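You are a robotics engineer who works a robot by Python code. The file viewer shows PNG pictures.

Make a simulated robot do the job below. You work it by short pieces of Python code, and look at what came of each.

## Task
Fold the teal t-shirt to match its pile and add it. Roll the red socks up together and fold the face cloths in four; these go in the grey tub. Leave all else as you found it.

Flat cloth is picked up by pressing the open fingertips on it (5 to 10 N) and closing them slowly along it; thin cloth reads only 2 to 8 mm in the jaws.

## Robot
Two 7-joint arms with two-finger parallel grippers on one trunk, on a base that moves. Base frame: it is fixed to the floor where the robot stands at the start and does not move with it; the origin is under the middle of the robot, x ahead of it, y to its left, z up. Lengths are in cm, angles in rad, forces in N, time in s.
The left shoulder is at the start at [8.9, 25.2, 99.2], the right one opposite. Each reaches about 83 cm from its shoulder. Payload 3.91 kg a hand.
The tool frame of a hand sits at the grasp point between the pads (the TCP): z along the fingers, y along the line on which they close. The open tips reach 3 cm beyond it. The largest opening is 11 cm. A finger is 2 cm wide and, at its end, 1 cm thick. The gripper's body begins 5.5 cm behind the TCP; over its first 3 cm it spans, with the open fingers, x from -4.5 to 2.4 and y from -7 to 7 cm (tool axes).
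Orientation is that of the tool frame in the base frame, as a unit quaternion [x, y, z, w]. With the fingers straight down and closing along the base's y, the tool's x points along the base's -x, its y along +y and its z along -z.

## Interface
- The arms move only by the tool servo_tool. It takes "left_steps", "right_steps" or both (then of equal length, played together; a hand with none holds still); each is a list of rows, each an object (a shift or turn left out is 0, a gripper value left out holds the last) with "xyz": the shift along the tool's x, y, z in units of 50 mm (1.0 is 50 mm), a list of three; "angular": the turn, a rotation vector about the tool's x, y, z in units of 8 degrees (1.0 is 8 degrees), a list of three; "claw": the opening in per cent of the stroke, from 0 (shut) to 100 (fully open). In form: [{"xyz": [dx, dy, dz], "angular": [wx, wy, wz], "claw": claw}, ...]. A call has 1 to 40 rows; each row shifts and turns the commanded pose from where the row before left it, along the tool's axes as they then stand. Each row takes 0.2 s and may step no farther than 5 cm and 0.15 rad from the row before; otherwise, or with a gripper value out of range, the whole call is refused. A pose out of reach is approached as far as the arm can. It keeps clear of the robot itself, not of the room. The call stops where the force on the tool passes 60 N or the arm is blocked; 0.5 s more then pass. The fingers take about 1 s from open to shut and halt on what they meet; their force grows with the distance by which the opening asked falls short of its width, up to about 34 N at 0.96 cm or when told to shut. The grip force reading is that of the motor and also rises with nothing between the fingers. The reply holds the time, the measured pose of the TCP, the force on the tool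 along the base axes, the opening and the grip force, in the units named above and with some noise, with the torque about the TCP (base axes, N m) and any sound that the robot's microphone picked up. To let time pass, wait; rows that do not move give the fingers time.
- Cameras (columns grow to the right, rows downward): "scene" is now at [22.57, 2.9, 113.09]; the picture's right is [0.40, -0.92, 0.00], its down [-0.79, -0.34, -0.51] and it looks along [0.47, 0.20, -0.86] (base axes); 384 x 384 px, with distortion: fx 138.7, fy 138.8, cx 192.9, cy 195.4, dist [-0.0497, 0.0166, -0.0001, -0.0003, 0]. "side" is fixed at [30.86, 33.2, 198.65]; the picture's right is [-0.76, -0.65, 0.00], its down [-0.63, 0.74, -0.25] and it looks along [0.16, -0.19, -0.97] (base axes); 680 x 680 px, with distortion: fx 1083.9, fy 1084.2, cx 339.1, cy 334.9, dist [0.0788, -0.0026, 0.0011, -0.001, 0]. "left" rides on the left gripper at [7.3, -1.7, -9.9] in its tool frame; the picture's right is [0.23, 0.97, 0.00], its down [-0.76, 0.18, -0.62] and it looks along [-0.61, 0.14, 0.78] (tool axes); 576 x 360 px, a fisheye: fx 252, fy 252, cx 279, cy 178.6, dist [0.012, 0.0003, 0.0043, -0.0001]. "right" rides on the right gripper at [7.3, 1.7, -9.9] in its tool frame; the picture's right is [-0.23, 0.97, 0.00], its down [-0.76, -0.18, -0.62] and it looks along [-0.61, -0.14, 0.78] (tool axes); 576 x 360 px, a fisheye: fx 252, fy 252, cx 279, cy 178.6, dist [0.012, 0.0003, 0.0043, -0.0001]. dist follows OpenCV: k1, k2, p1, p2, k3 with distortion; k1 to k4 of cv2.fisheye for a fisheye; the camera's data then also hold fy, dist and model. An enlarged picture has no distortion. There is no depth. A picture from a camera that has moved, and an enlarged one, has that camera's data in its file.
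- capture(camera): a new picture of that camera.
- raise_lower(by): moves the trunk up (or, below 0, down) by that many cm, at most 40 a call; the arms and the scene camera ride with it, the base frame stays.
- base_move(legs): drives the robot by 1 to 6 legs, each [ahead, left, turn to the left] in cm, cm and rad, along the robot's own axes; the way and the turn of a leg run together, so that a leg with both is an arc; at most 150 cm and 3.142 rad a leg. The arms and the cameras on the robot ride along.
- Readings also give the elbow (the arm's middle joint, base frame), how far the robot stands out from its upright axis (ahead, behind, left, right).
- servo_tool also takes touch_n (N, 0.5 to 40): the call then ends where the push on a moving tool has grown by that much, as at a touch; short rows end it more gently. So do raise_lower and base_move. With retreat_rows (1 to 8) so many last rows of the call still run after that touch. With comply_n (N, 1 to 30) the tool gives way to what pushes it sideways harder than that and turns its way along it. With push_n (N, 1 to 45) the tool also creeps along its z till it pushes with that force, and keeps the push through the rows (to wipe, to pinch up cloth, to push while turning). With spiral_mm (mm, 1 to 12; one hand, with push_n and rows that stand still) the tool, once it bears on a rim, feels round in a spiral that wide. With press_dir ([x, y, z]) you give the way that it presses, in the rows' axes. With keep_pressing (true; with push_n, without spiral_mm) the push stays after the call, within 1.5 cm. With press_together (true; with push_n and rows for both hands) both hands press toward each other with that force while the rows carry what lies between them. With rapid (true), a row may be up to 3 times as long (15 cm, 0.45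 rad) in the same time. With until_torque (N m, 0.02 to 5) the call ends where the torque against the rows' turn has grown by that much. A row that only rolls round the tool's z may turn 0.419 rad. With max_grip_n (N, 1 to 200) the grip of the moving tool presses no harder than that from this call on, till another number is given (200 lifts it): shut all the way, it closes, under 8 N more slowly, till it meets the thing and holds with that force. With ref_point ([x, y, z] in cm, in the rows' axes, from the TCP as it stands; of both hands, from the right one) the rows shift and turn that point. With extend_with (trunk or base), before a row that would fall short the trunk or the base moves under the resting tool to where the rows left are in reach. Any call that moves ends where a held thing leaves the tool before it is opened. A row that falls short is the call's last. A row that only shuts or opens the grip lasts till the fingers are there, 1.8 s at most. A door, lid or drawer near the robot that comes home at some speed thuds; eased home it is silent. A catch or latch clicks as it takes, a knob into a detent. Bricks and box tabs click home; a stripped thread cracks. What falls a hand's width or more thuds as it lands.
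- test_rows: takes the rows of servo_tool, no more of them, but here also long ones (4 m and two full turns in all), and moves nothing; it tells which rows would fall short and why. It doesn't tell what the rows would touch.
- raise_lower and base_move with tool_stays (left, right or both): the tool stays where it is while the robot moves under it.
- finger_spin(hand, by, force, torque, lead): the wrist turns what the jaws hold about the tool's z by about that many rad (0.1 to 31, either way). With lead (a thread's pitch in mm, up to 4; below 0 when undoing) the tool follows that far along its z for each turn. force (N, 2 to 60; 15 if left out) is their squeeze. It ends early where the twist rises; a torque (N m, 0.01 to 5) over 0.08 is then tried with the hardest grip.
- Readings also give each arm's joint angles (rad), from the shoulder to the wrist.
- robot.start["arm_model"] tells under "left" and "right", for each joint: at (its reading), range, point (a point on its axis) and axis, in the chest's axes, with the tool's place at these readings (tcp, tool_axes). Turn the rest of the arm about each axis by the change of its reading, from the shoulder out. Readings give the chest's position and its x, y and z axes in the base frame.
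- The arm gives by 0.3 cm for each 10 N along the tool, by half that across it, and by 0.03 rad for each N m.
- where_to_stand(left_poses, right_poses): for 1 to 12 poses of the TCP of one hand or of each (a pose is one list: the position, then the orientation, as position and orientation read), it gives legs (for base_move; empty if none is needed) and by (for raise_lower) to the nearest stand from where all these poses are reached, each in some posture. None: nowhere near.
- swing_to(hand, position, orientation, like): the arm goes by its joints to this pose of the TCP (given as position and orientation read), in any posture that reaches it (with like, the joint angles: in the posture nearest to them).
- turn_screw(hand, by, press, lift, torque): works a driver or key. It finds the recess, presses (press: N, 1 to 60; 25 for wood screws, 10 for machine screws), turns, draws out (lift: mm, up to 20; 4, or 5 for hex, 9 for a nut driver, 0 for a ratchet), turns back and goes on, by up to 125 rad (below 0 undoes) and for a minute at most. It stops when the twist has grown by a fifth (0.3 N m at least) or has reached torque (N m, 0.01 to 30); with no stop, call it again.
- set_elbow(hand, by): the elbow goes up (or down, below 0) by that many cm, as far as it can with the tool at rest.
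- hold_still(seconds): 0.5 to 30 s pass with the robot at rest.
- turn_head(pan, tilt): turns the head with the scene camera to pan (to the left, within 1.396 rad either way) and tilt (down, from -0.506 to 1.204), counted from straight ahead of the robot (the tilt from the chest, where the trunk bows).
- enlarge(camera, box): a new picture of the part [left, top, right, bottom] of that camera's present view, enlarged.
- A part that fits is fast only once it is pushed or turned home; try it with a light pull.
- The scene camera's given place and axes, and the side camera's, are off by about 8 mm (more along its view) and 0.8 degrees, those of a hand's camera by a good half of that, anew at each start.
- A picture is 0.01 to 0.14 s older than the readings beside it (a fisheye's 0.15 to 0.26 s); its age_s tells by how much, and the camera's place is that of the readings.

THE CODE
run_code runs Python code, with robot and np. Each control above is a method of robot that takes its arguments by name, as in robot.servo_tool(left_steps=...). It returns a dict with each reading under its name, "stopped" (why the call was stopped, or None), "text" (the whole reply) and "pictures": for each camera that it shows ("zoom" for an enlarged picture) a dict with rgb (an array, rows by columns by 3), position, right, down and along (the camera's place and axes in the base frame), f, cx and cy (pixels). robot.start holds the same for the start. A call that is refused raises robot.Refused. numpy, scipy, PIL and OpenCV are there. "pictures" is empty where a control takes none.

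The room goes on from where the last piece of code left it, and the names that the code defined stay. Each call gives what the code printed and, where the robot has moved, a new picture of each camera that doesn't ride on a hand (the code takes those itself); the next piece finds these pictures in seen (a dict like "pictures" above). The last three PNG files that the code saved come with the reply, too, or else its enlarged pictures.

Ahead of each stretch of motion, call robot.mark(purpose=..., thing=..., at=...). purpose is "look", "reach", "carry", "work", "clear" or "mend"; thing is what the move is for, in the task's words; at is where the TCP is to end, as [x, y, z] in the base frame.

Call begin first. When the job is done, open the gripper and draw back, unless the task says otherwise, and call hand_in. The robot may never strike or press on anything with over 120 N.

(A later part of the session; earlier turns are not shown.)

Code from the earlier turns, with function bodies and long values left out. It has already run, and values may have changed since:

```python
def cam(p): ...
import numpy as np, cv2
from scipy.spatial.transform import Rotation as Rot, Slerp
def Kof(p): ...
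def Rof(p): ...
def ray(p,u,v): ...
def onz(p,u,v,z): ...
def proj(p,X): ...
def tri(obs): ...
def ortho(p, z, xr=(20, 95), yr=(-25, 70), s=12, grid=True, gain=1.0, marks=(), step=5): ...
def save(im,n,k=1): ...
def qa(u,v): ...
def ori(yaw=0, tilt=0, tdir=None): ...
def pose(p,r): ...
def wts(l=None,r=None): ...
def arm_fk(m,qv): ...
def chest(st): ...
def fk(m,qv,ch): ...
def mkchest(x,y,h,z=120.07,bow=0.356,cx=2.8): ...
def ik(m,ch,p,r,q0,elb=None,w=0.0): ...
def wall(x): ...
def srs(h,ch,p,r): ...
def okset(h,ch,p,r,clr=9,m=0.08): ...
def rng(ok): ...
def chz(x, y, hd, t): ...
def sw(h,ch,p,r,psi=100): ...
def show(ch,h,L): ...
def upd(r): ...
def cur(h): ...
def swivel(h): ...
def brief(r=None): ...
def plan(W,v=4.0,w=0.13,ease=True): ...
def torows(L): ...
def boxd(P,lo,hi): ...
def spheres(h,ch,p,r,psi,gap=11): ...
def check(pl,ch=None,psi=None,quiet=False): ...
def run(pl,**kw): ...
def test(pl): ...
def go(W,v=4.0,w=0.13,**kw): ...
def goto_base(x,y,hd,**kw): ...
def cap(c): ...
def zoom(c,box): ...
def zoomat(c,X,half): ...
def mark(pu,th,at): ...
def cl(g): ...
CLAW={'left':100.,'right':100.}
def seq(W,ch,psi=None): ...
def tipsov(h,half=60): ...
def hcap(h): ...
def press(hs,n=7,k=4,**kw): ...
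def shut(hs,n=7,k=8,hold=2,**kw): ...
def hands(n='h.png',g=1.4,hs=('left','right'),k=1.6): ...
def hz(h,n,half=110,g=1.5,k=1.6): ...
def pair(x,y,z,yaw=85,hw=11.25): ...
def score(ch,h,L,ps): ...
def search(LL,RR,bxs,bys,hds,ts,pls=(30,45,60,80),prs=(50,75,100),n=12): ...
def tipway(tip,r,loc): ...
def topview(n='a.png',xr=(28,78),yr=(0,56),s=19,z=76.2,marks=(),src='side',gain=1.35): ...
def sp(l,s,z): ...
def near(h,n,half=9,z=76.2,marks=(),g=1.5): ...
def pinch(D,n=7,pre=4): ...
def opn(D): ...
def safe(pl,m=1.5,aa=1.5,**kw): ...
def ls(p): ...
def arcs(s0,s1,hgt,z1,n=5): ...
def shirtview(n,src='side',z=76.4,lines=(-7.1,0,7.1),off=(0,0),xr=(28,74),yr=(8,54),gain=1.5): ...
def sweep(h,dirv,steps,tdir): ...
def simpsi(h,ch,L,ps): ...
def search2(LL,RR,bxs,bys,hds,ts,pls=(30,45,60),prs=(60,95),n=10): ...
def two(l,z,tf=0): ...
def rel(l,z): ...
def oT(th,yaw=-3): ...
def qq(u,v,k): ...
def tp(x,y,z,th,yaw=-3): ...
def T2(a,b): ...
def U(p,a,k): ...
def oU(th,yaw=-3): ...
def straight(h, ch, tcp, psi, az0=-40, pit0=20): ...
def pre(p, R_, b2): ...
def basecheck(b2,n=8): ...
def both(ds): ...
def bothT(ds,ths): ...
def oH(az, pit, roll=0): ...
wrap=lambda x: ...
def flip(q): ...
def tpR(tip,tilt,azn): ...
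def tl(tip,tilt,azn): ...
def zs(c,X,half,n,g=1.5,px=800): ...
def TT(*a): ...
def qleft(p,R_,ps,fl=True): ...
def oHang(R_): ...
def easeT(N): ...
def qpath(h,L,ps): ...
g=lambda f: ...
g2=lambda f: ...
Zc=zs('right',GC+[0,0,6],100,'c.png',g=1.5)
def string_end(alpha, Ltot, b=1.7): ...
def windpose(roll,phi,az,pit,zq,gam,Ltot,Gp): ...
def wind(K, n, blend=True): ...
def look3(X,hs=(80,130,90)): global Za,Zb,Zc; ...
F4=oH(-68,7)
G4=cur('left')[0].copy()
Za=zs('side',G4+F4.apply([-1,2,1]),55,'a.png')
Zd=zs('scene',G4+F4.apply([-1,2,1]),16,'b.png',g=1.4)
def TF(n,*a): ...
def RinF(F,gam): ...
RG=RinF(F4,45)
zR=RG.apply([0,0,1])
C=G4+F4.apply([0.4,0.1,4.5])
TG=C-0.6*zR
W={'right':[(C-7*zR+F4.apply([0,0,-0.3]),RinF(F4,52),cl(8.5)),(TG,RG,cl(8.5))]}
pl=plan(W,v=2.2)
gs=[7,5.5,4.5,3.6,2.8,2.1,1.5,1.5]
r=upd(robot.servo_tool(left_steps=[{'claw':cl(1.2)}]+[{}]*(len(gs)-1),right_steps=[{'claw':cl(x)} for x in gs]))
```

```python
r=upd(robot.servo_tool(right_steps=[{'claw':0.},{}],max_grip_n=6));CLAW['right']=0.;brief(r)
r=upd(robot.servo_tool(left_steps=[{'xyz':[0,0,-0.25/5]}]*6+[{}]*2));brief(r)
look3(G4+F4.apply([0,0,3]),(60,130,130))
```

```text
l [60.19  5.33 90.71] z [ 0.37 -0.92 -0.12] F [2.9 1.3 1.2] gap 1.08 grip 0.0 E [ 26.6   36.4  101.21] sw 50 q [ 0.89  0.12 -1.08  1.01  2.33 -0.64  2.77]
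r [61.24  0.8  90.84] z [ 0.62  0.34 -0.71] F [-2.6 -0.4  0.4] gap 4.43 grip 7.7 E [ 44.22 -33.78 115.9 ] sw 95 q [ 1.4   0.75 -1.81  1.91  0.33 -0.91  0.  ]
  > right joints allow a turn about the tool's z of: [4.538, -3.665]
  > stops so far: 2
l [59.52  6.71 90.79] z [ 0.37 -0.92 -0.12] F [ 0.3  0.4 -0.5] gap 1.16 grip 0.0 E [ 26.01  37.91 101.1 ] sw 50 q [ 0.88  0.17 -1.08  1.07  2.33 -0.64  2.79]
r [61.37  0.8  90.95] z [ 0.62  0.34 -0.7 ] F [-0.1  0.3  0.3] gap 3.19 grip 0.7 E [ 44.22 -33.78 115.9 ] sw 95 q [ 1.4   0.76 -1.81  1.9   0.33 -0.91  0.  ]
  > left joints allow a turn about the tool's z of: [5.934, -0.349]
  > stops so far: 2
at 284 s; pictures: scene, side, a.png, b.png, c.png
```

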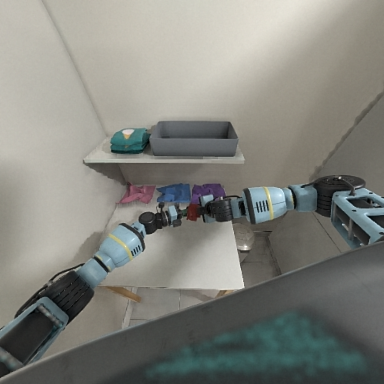

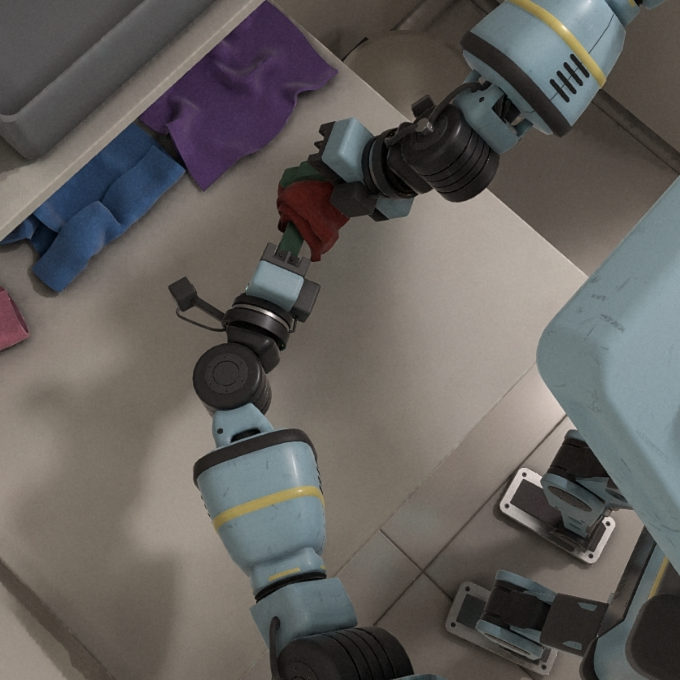

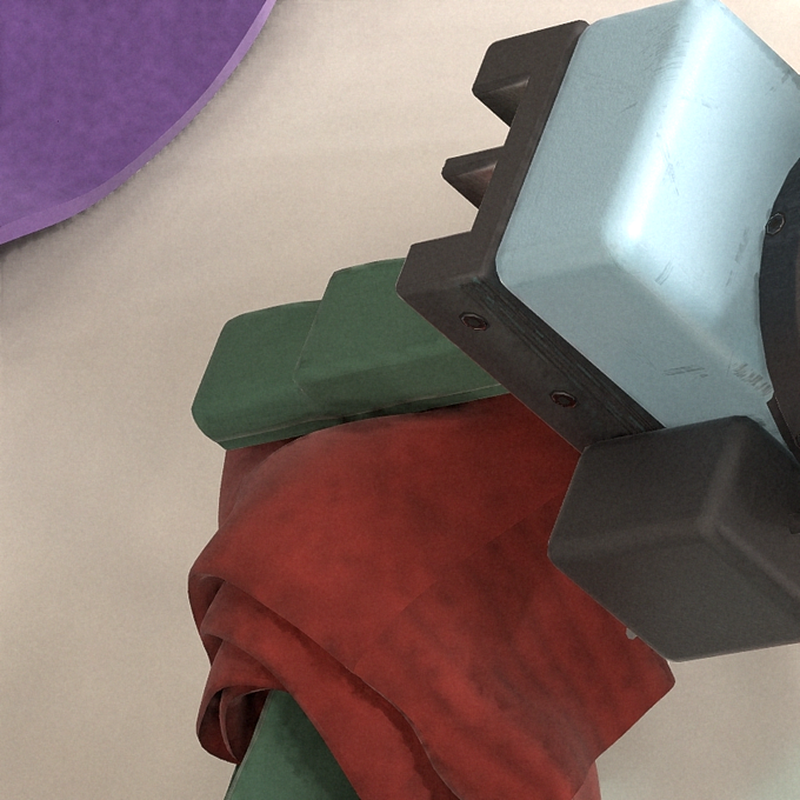

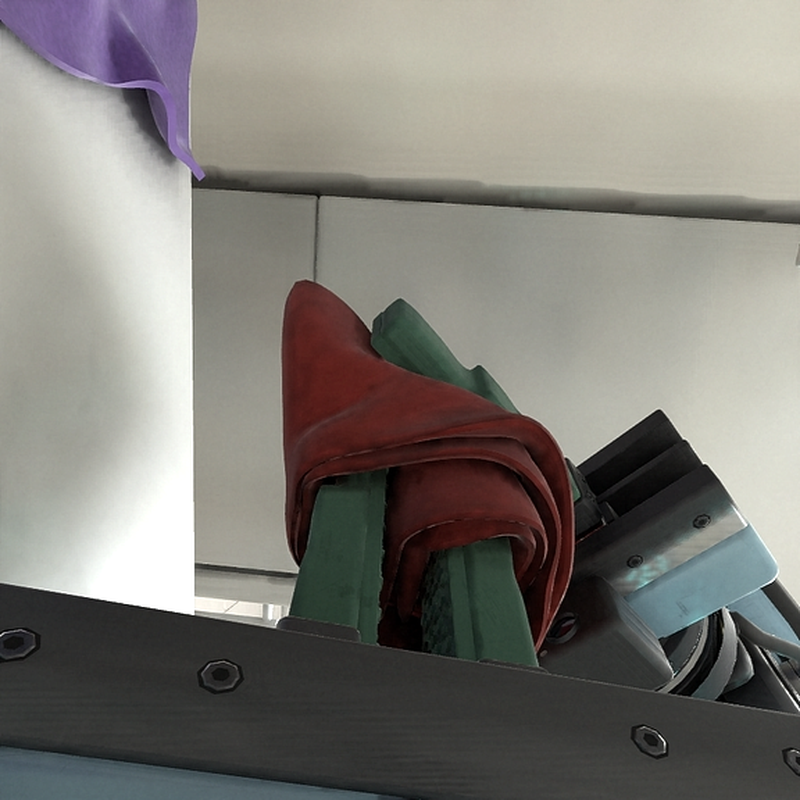

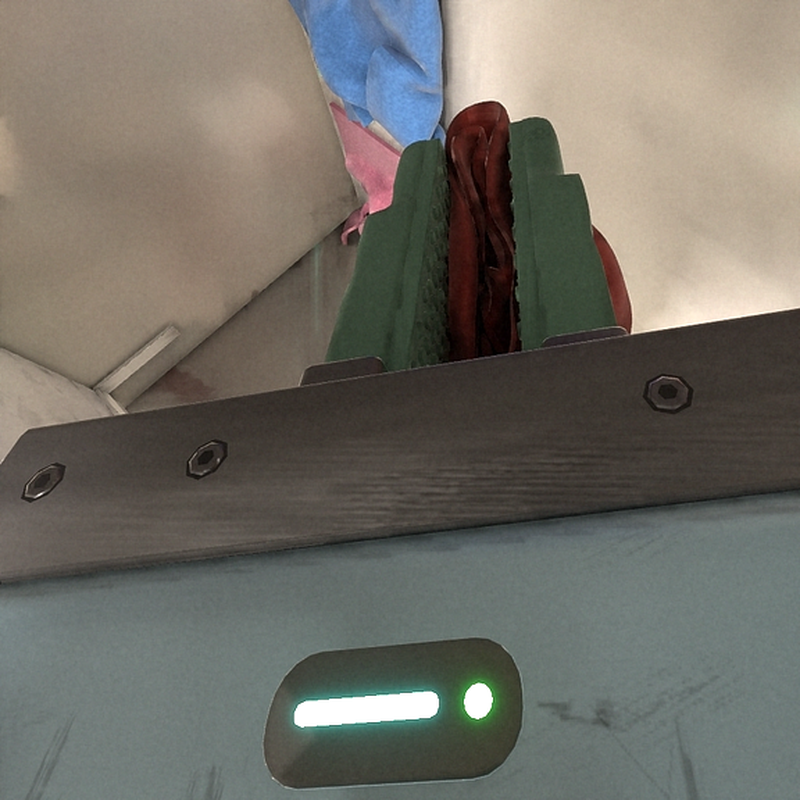

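```python
r=upd(robot.servo_tool(left_steps=[{}]*3+[{'xyz':[0,0,-0.4/5]}]*5));brief(r)
look3(G4+F4.apply([0,0,2]),(60,130,130))
```

```text
l [58.82  8.51 91.12] z [ 0.37 -0.92 -0.12] F [ 1.2 -0.1 -0.5] gap 1.19 grip 0.0 E [ 25.3   39.9  101.31] sw 55 q [ 0.89  0.23 -1.11  1.13  2.37 -0.63  2.79]
r [61.29  0.91 90.93] z [ 0.62  0.35 -0.7 ] F [-1.2  0.8  0.5] gap 0.76 grip 15.3 E [ 44.19 -33.79 115.81] sw 95 q [ 1.4   0.75 -1.81  1.9   0.32 -0.91  0.  ]
  > left joints allow a turn about the tool's z of: [5.934, -0.349]
  > stops so far: 2
at 287 s; pictures: scene, side, a.png, b.png, c.png
```

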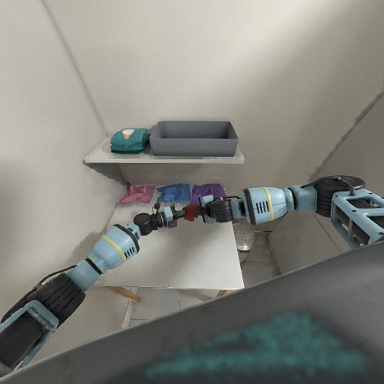

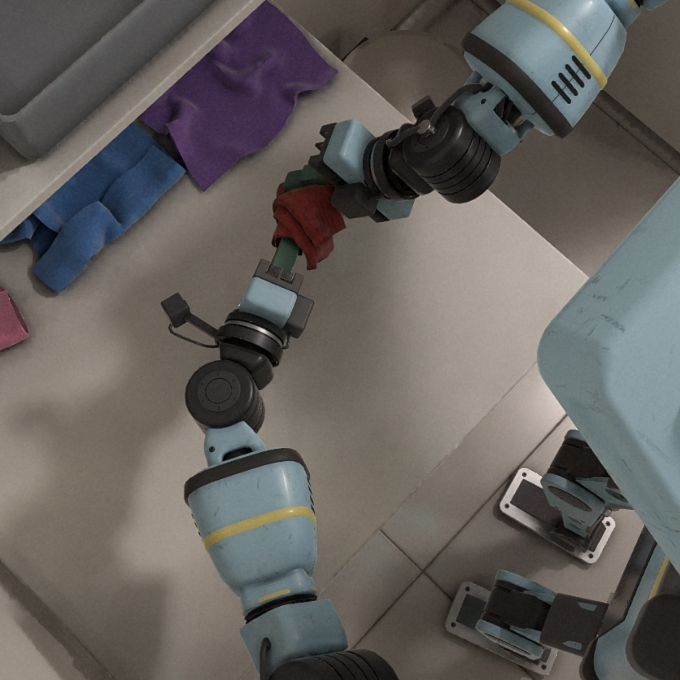

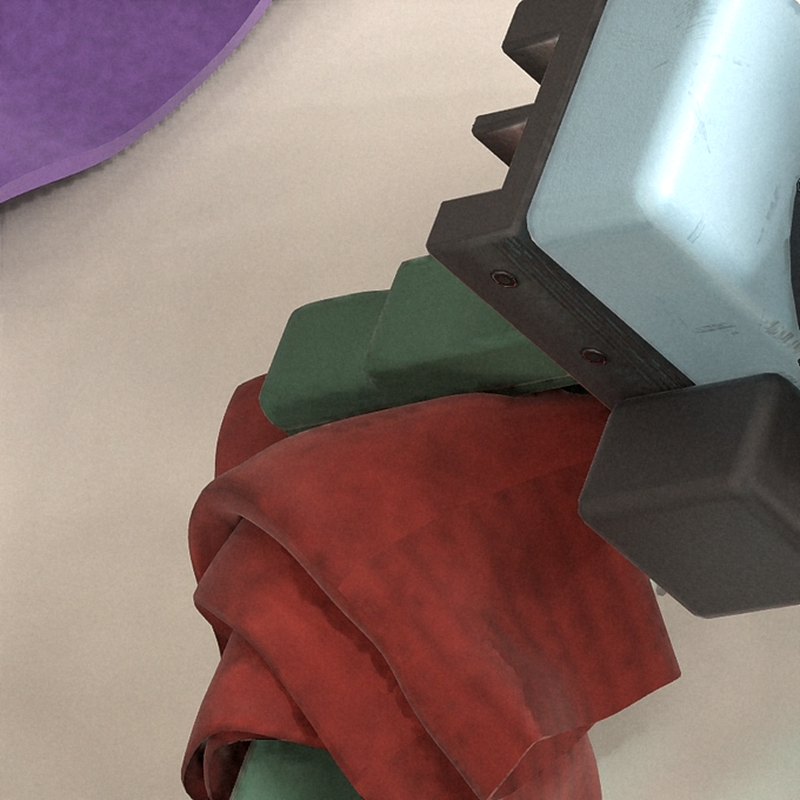

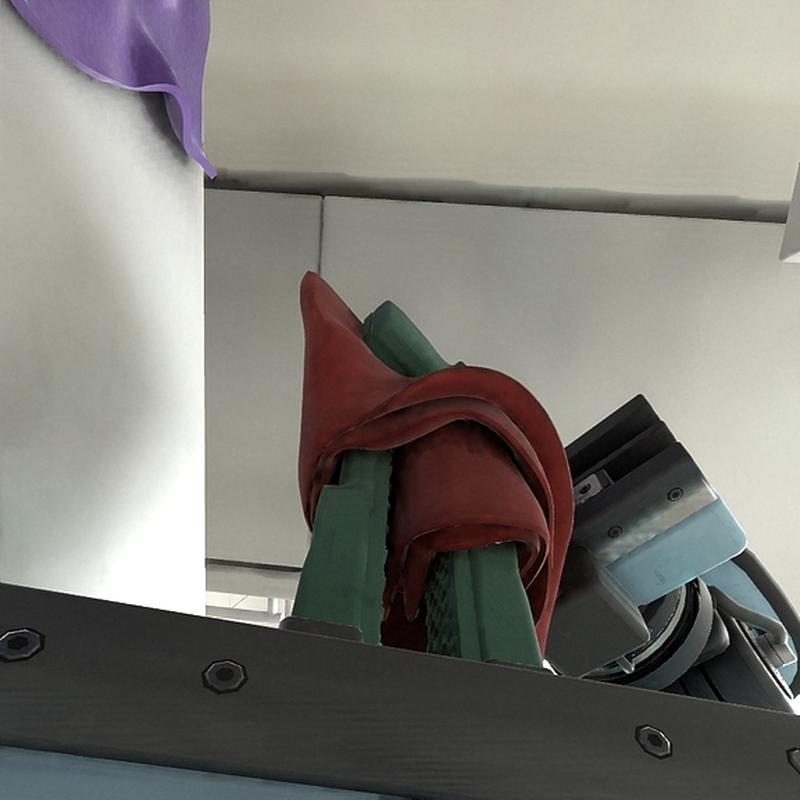

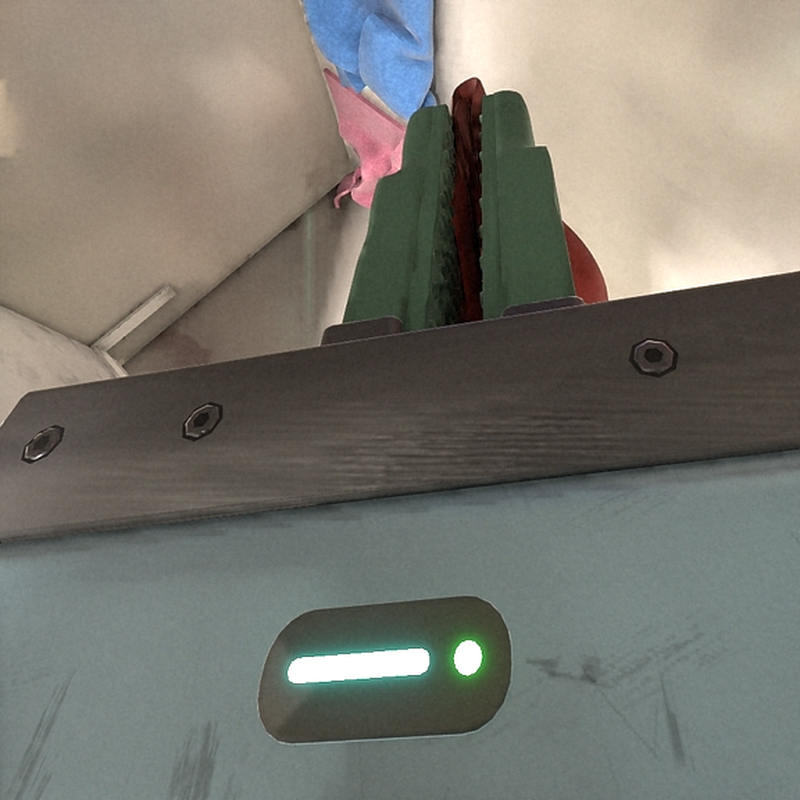

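```python
mark('mend','red socks',cur('left')[0]+cur('left')[1].apply([0,0,2.4]))
rows=[{'xyz':[0,0,0.6/5]}]*4+[{'angular':[0,0,55/8/7]}]*7+[{}]
r=upd(robot.servo_tool(left_steps=rows));brief(r)
look3(G4+F4.apply([0,0,2]),(60,130,130))
```

```text
l [59.74  6.54 90.89] z [ 0.37 -0.92 -0.12] F [-0.4  4.7  0.6] gap 1.19 grip 0.1 E [25.1  36.31 99.89] sw 40 q [ 0.82  0.12 -0.94  1.06  2.12 -0.7   1.92]
r [61.45  0.61 90.84] z [ 0.62  0.34 -0.71] F [ 0.4 -4.   0.3] gap 0.78 grip 16.5 E [ 44.09 -33.9  115.91] sw 95 q [ 1.4   0.76 -1.81  1.9   0.33 -0.91  0.  ]
  > left joints allow a turn about the tool's z of: [4.887, -1.396]
  > stops so far: 2
at 289 s; pictures: scene, side, a.png, b.png, c.png
```

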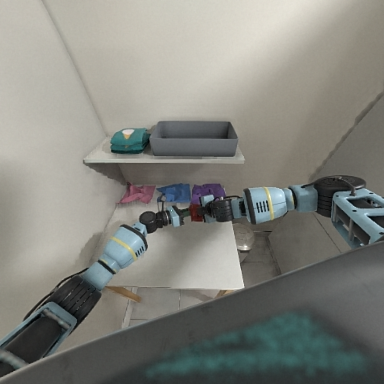

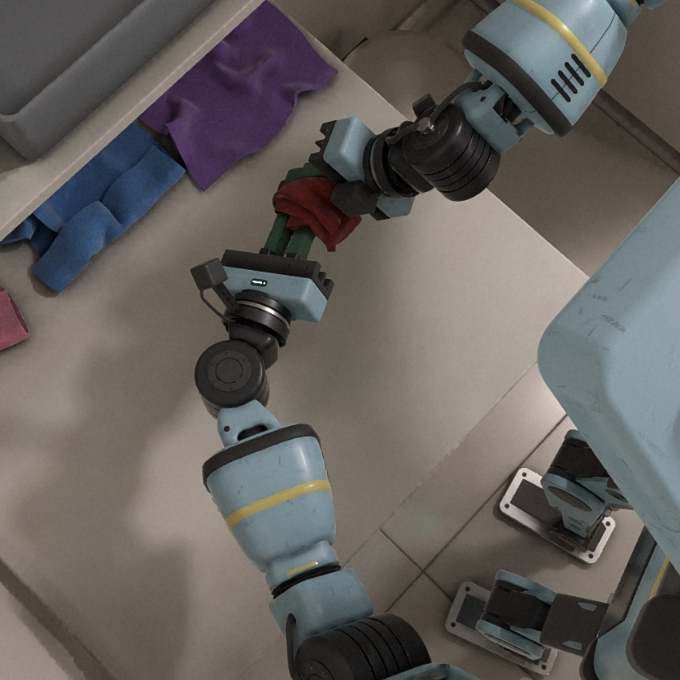

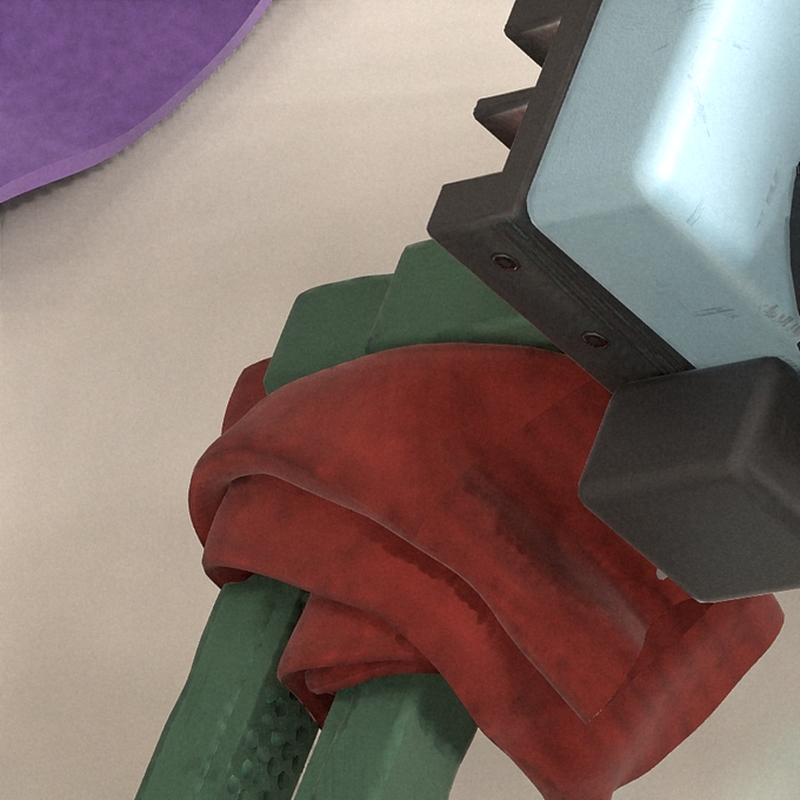

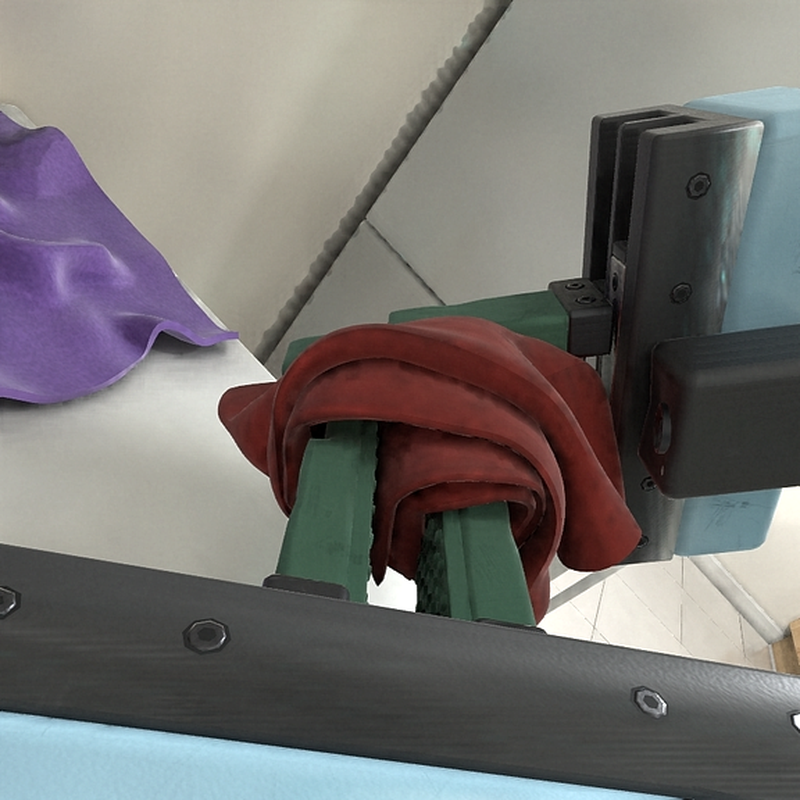

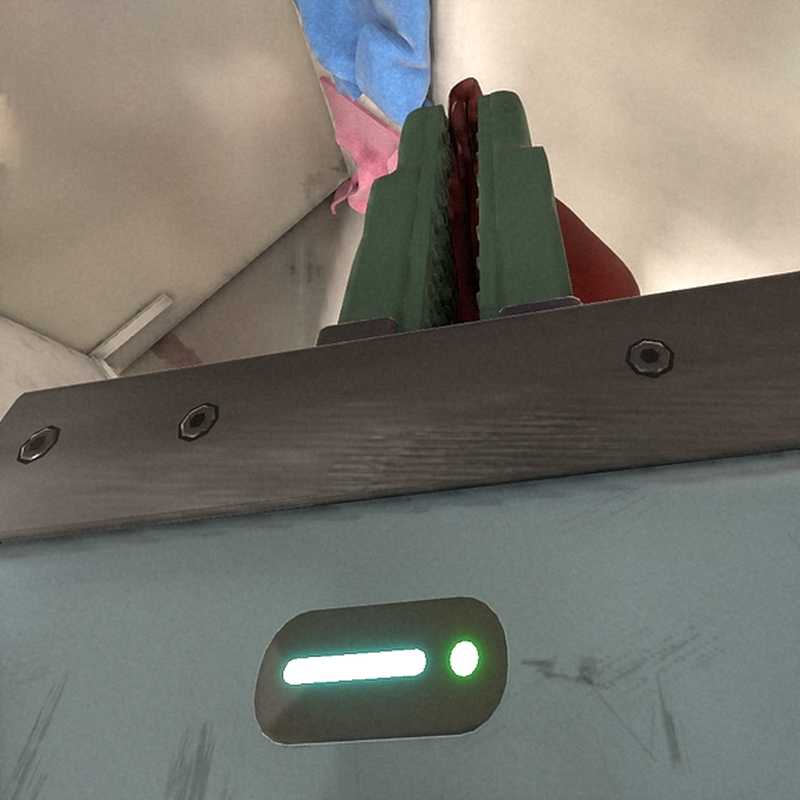

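```python
mark('clear','red socks',cur('left')[0]-cur('left')[1].apply([0,0,8]))
rows=[{'xyz':[0,0,-0.5/5],'angular':[0,0,3/8]}]*6+[{}]
r=upd(robot.servo_tool(left_steps=rows));brief(r)
look3(G4+F4.apply([0,0,1]),(60,110,130))
```

```text
l [58.6   9.05 91.18] z [ 0.37 -0.92 -0.12] F [ 0.4  0.4 -0.5] gap 1.19 grip 0.4 E [23.7  38.42 99.31] sw 40 q [ 0.79  0.19 -0.9   1.15  2.1  -0.73  1.64]
r [61.36  0.86 90.94] z [ 0.62  0.34 -0.7 ] F [-0.3  0.3  0.3] gap 0.73 grip 15.0 E [ 44.21 -33.81 115.9 ] sw 95 q [ 1.4   0.75 -1.81  1.9   0.33 -0.91  0.  ]
  > left joints allow a turn about the tool's z of: [4.712, -1.745]
  > stops so far: 2
at 291 s; pictures: scene, side, a.png, b.png, c.png
```

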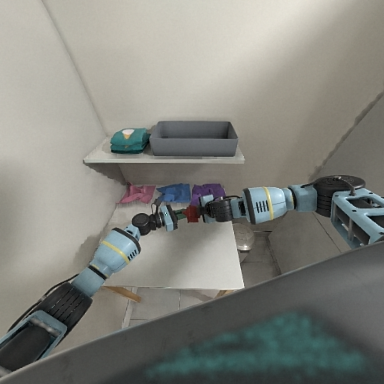

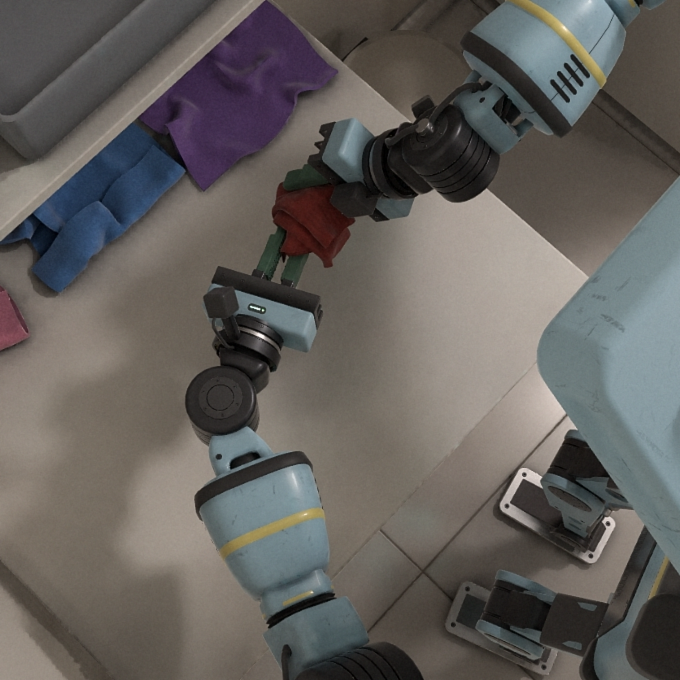

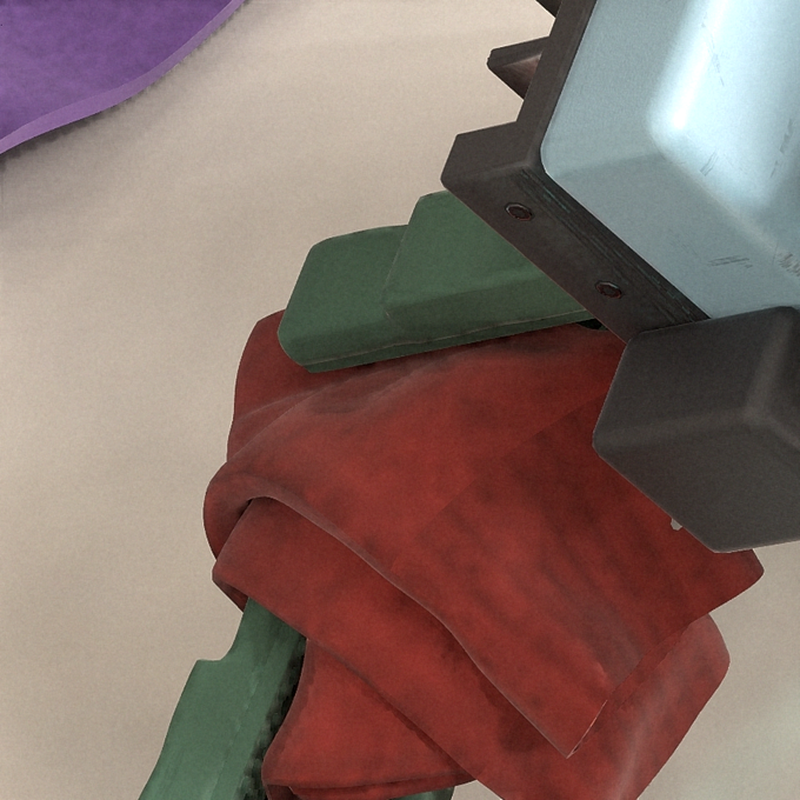

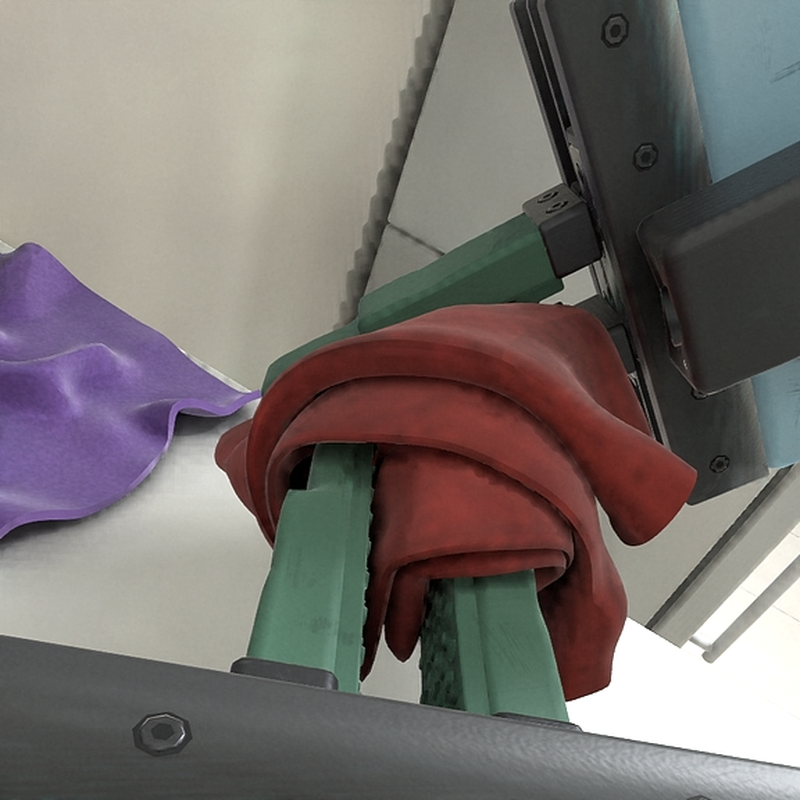

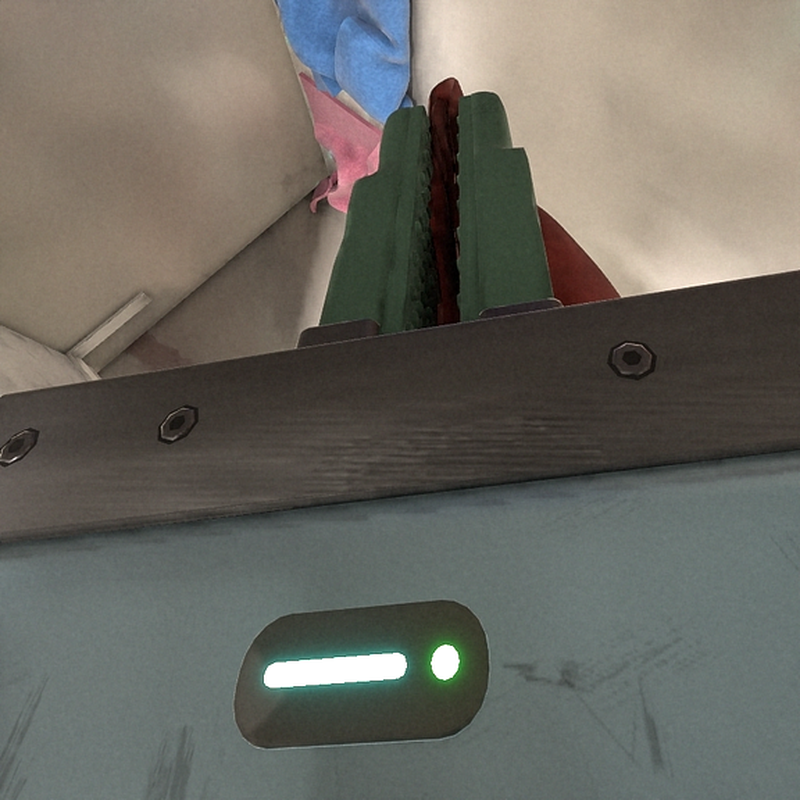

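```python
mark('mend','red socks',cur('left')[0]+cur('left')[1].apply([0,0,2.4]))
rows=[{'xyz':[0,0,0.6/5]}]*4+[{'claw':0.}]+[{'angular':[0,0,-62/8/8]}]*8+[{}]
r=upd(robot.servo_tool(left_steps=rows));CLAW['left']=0.;brief(r)
p,R_=cur('right');zR=R_.apply([0,0,1])
W={'right':[(p,None,cl(6.5)),(p-6*zR,None,cl(6.5))]}
pl=plan(W,v=2.0)
if safe(pl): run(pl,max_grip_n=200)
print(oHang(cur('left')[1]))
look3(cur('left')[0]+F4.apply([0,0,2]),(60,120,130))
```

```text
l [59.52  6.91 90.86] z [ 0.37 -0.92 -0.12] F [-0.5  2.   0.1] gap 0.46 grip 8.9 E [ 25.89  37.9  100.99] sw 50 q [ 0.88  0.17 -1.07  1.07  2.3  -0.65  2.61]
r [61.38  0.82 90.92] z [ 0.62  0.34 -0.71] F [ 0.6 -1.   0.4] gap 0.76 grip 14.9 E [ 44.21 -33.81 115.9 ] sw 95 q [ 1.4   0.75 -1.81  1.9   0.33 -0.91 -0.  ]
  > left joints allow a turn about the tool's z of: [5.76, -0.698]
  > stops so far: 2
right rows 7 margin (np.float64(0.39), 7, array([ 1.45,  0.87, -1.8 ,  2.13,  0.36, -1.02, -0.  ])) out of reach [] {}
arm-arm (np.float64(8.3), 'body', 'body', 3)
l [59.5   6.88 90.87] z [ 0.37 -0.92 -0.12] F [ 0.3  0.3 -0.5] gap 0.46 grip 9.4 E [ 25.89  37.9  100.99] sw 50 q [ 0.88  0.17 -1.07  1.07  2.3  -0.65  2.61]
r [57.6  -1.22 95.22] z [ 0.62  0.34 -0.71] F [0.  0.  0.3] gap 6.45 grip 0.1 E [ 42.87 -37.09 117.81] sw 95 q [ 1.45  0.87 -1.79  2.13  0.36 -1.02 -0.01]
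  > right joints allow a turn about the tool's z of: [4.538, -3.665]
  > stops so far: 2
(np.float64(-68.15532393360496), np.float64(7.07179970787919), np.float64(-67.08440596247591))
at 307 s; pictures: scene, side, a.png, b.png, c.png
```

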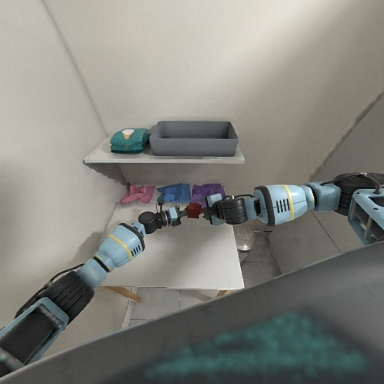

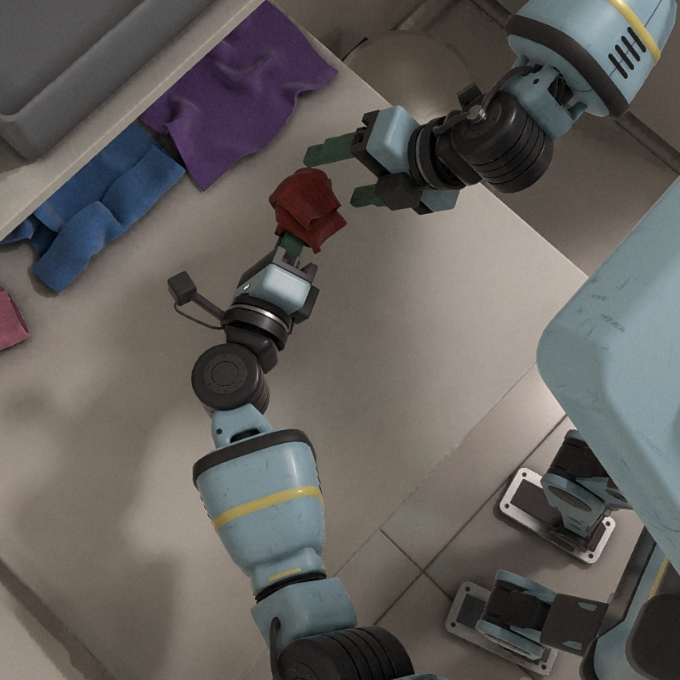

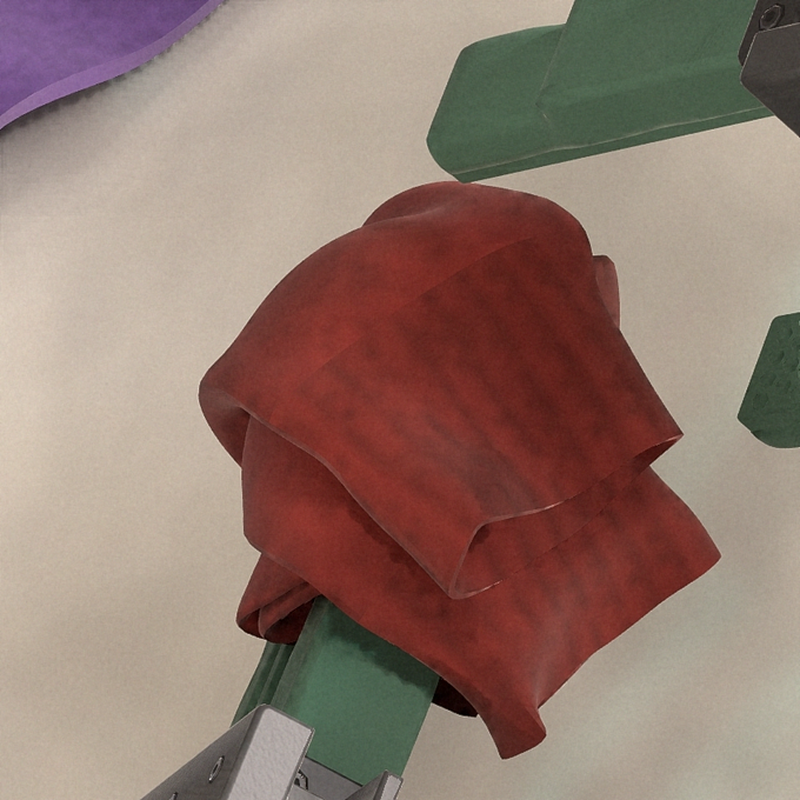

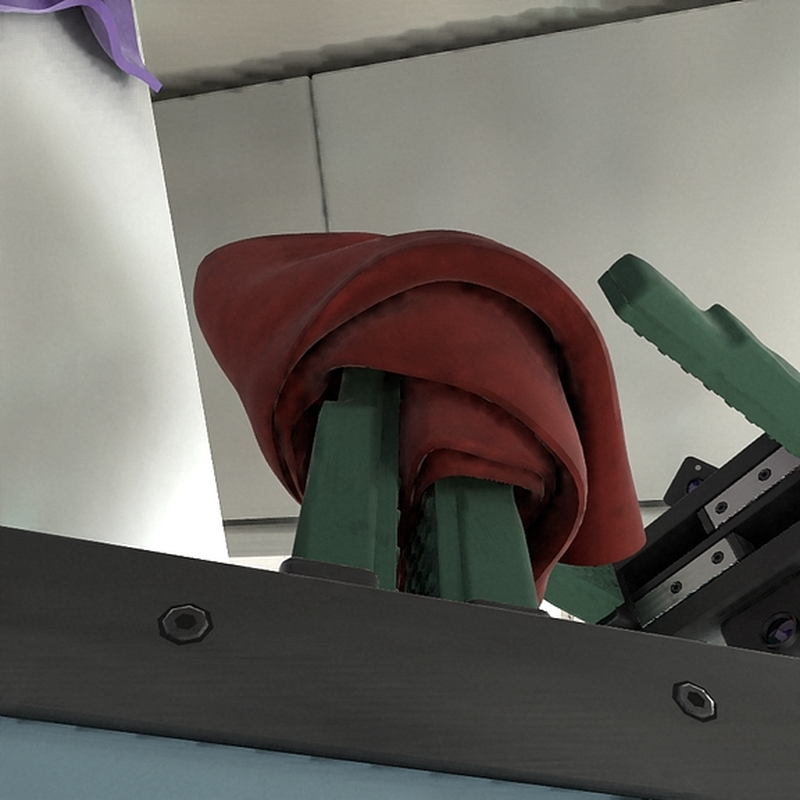

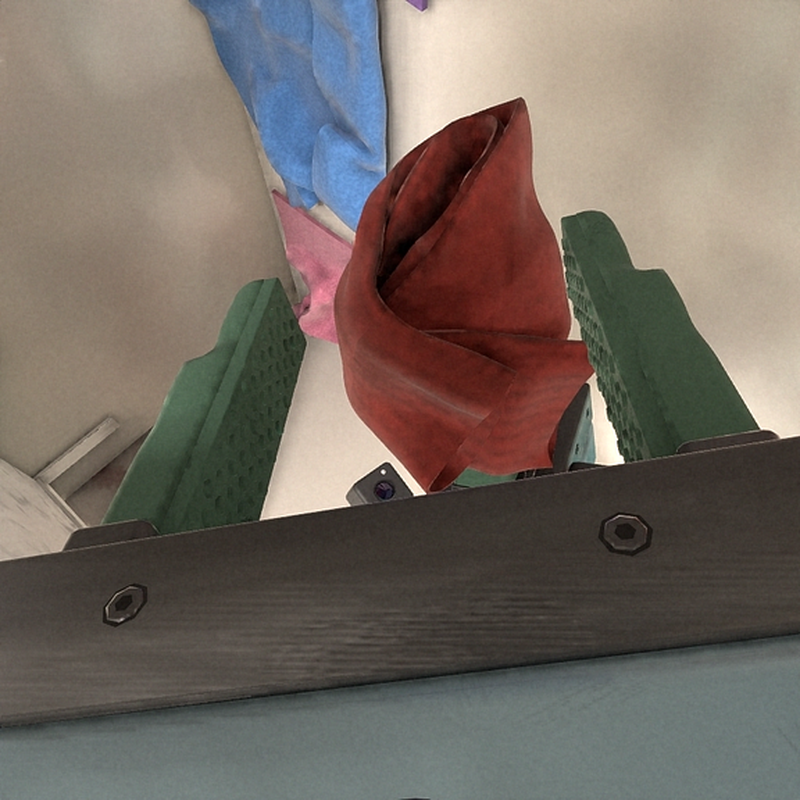

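```python
G5=cur('left')[0].copy();Cc=G5+F4.apply([0,0,0.9])
def collar(gam,back=1.0):
    R_=RinF(F4,gam);return Cc-back*R_.apply([0,0,1]),R_
pl=plan({'right':[collar(25,7)+(cl(9),),collar(12)+(cl(8),)]},v=2.5)
if safe(pl):
    mark('work','red socks',collar(12)[0]); run(pl)
    r=upd(robot.servo_tool(right_steps=[{'claw':cl(5.2)}]));
    r=upd(robot.servo_tool(right_steps=[{'claw':0.},{},{}],max_grip_n=3));CLAW['right']=0.;brief(r)
look3(G5+F4.apply([0,0,2]),(60,120,130))
```

```text
right rows 7 margin (np.float64(0.38), 0, array([ 1.45,  0.87, -1.8 ,  2.13,  0.36, -1.02, -0.  ])) out of reach [] {}
arm-arm (np.float64(3.5), 'body', 'body', 7)
l [59.52  6.87 90.9 ] z [ 0.37 -0.92 -0.12] F [ 0.3  0.5 -0.3] gap 0.46 grip 9.4 E [ 25.89  37.9  100.99] sw 50 q [ 0.88  0.17 -1.07  1.07  2.3  -0.65  2.61]
r [59.71  5.87 91.69] z [ 0.15  0.19 -0.97] F [-0.3  0.5  0.5] gap 8.18 grip 0.0 E [ 47.8 -25.9 119.1] sw 95 q [ 1.55  0.51 -1.77  1.6   1.27 -1.07 -0.53]
  > right joints allow a turn about the tool's z of: [3.665, -2.443]
  > stops so far: 2
l [59.7   6.96 90.94] z [ 0.37 -0.92 -0.12] F [4.3 1.8 0.6] gap 0.46 grip 9.3 E [ 25.9   37.9  101.09] sw 50 q [ 0.88  0.16 -1.07  1.06  2.3  -0.65  2.61]
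r [59.57  5.81 91.62] z [ 0.15  0.19 -0.97] F [-4.3 -0.9  0.5] gap 4.19 grip 2.9 E [ 47.8 -25.9 119.1] sw 95 q [ 1.55  0.52 -1.77  1.61  1.27 -1.07 -0.53]
  > right joints allow a turn about the tool's z of: [3.665, -2.443]
  > stops so far: 2
at 312 s; pictures: scene, side, a.png, b.png, c.png
```

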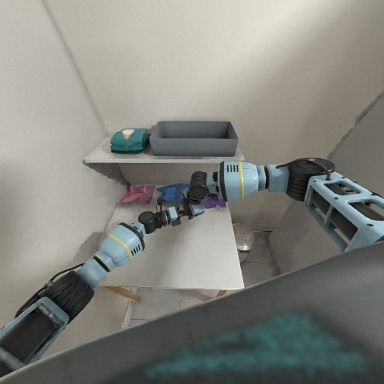

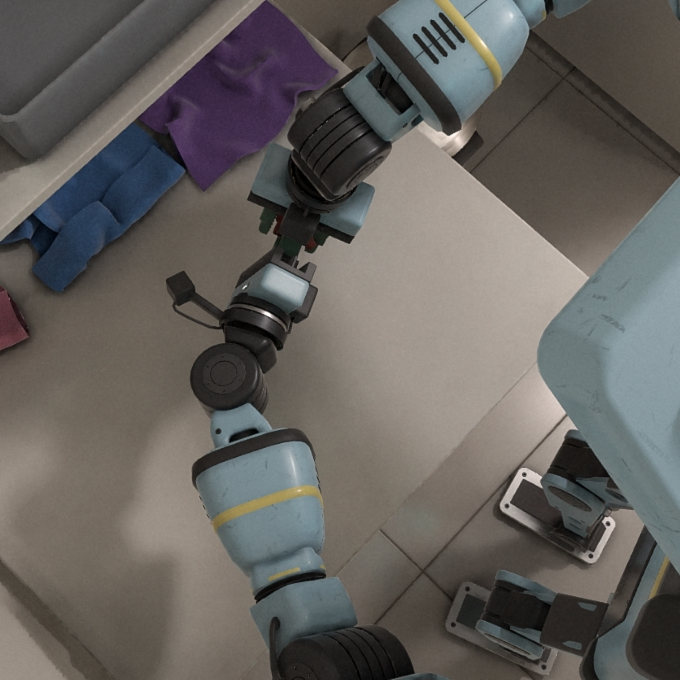

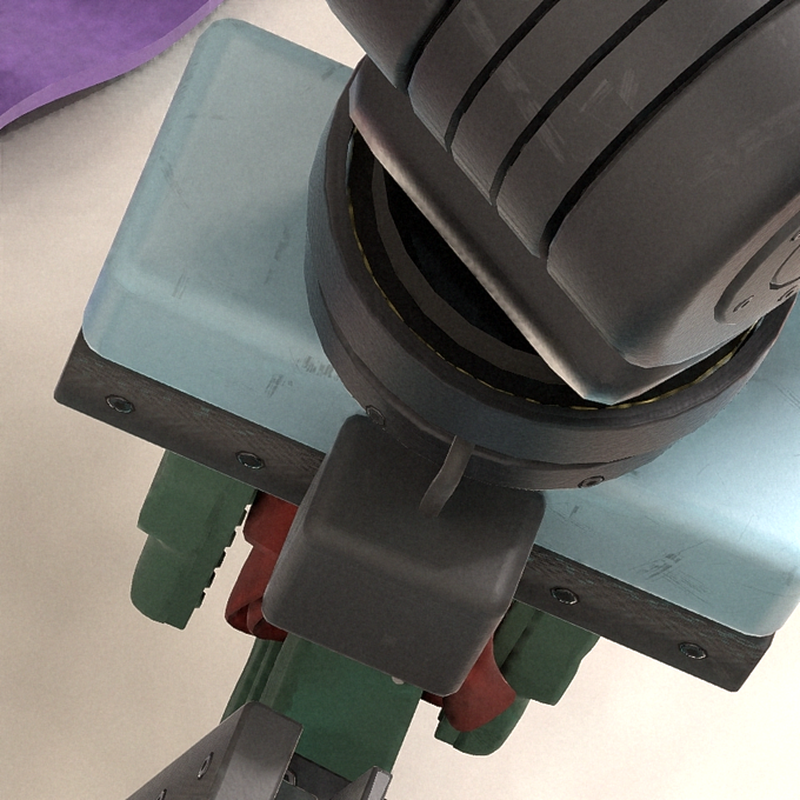

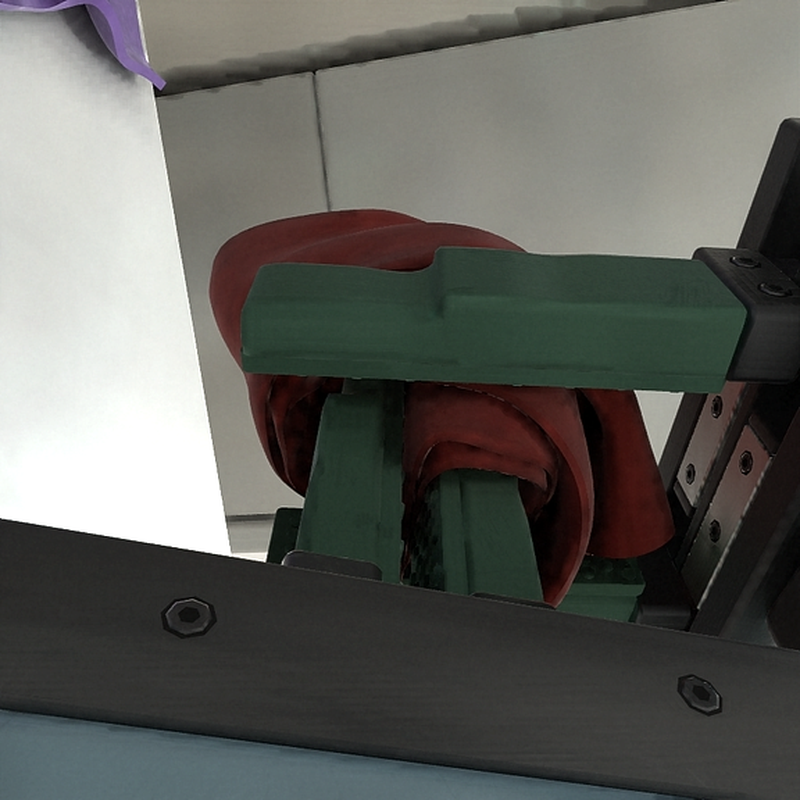

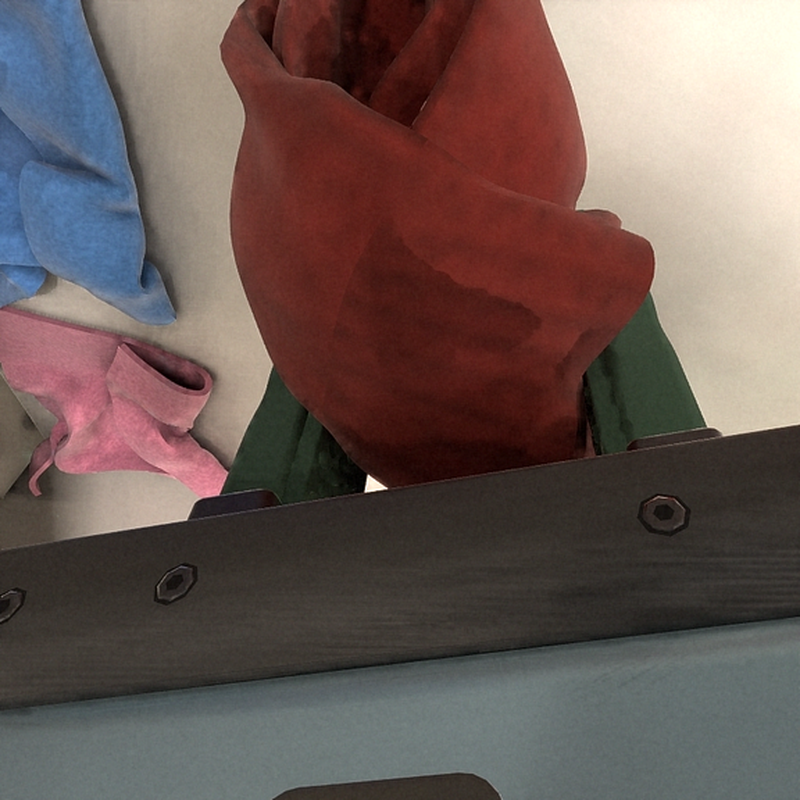

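```python
def collar(gam,back=1.0,off=(0,0)):
    R_=RinF(F4,gam);return Cc+F4.apply([off[0],off[1],0])-back*R_.apply([0,0,1]),R_
W={'right':[collar(14,1,(0,0.4))+(None,),collar(45,1,(0.1,0.3))+(None,),collar(76,1,(0.2,0.1))+(None,)]}
pl=plan(W,v=1.0,w=0.11)
if safe(pl,aa=0.5): run(pl)
look3(G5+F4.apply([0,0,2]),(60,120,130))
```

```text
right rows 12 margin (np.float64(0.58), 8, array([ 1.38,  0.62, -1.89,  1.94,  0.01, -1.08,  0.27])) out of reach [] {}
arm-arm (np.float64(3.5), 'body', 'body', 0)
l [59.42  6.83 90.81] z [ 0.37 -0.92 -0.13] F [-2.6 -0.5 -0.4] gap 0.46 grip 8.7 E [ 25.8   37.79 100.99] sw 50 q [ 0.87  0.16 -1.07  1.06  2.3  -0.65  2.6 ]
r [59.15  5.68 91.42] z [ 0.89  0.39 -0.23] F [2.3 1.4 2.9] gap 4.51 grip 4.1 E [ 42.39 -29.9  108.52] sw 85 q [ 1.14  0.6  -1.81  1.85 -0.55 -1.19  0.42]
  > right joints allow a turn about the tool's z of: [4.189, -4.014]
  > stops so far: 2
at 315 s; pictures: scene, side, a.png, b.png, c.png
```

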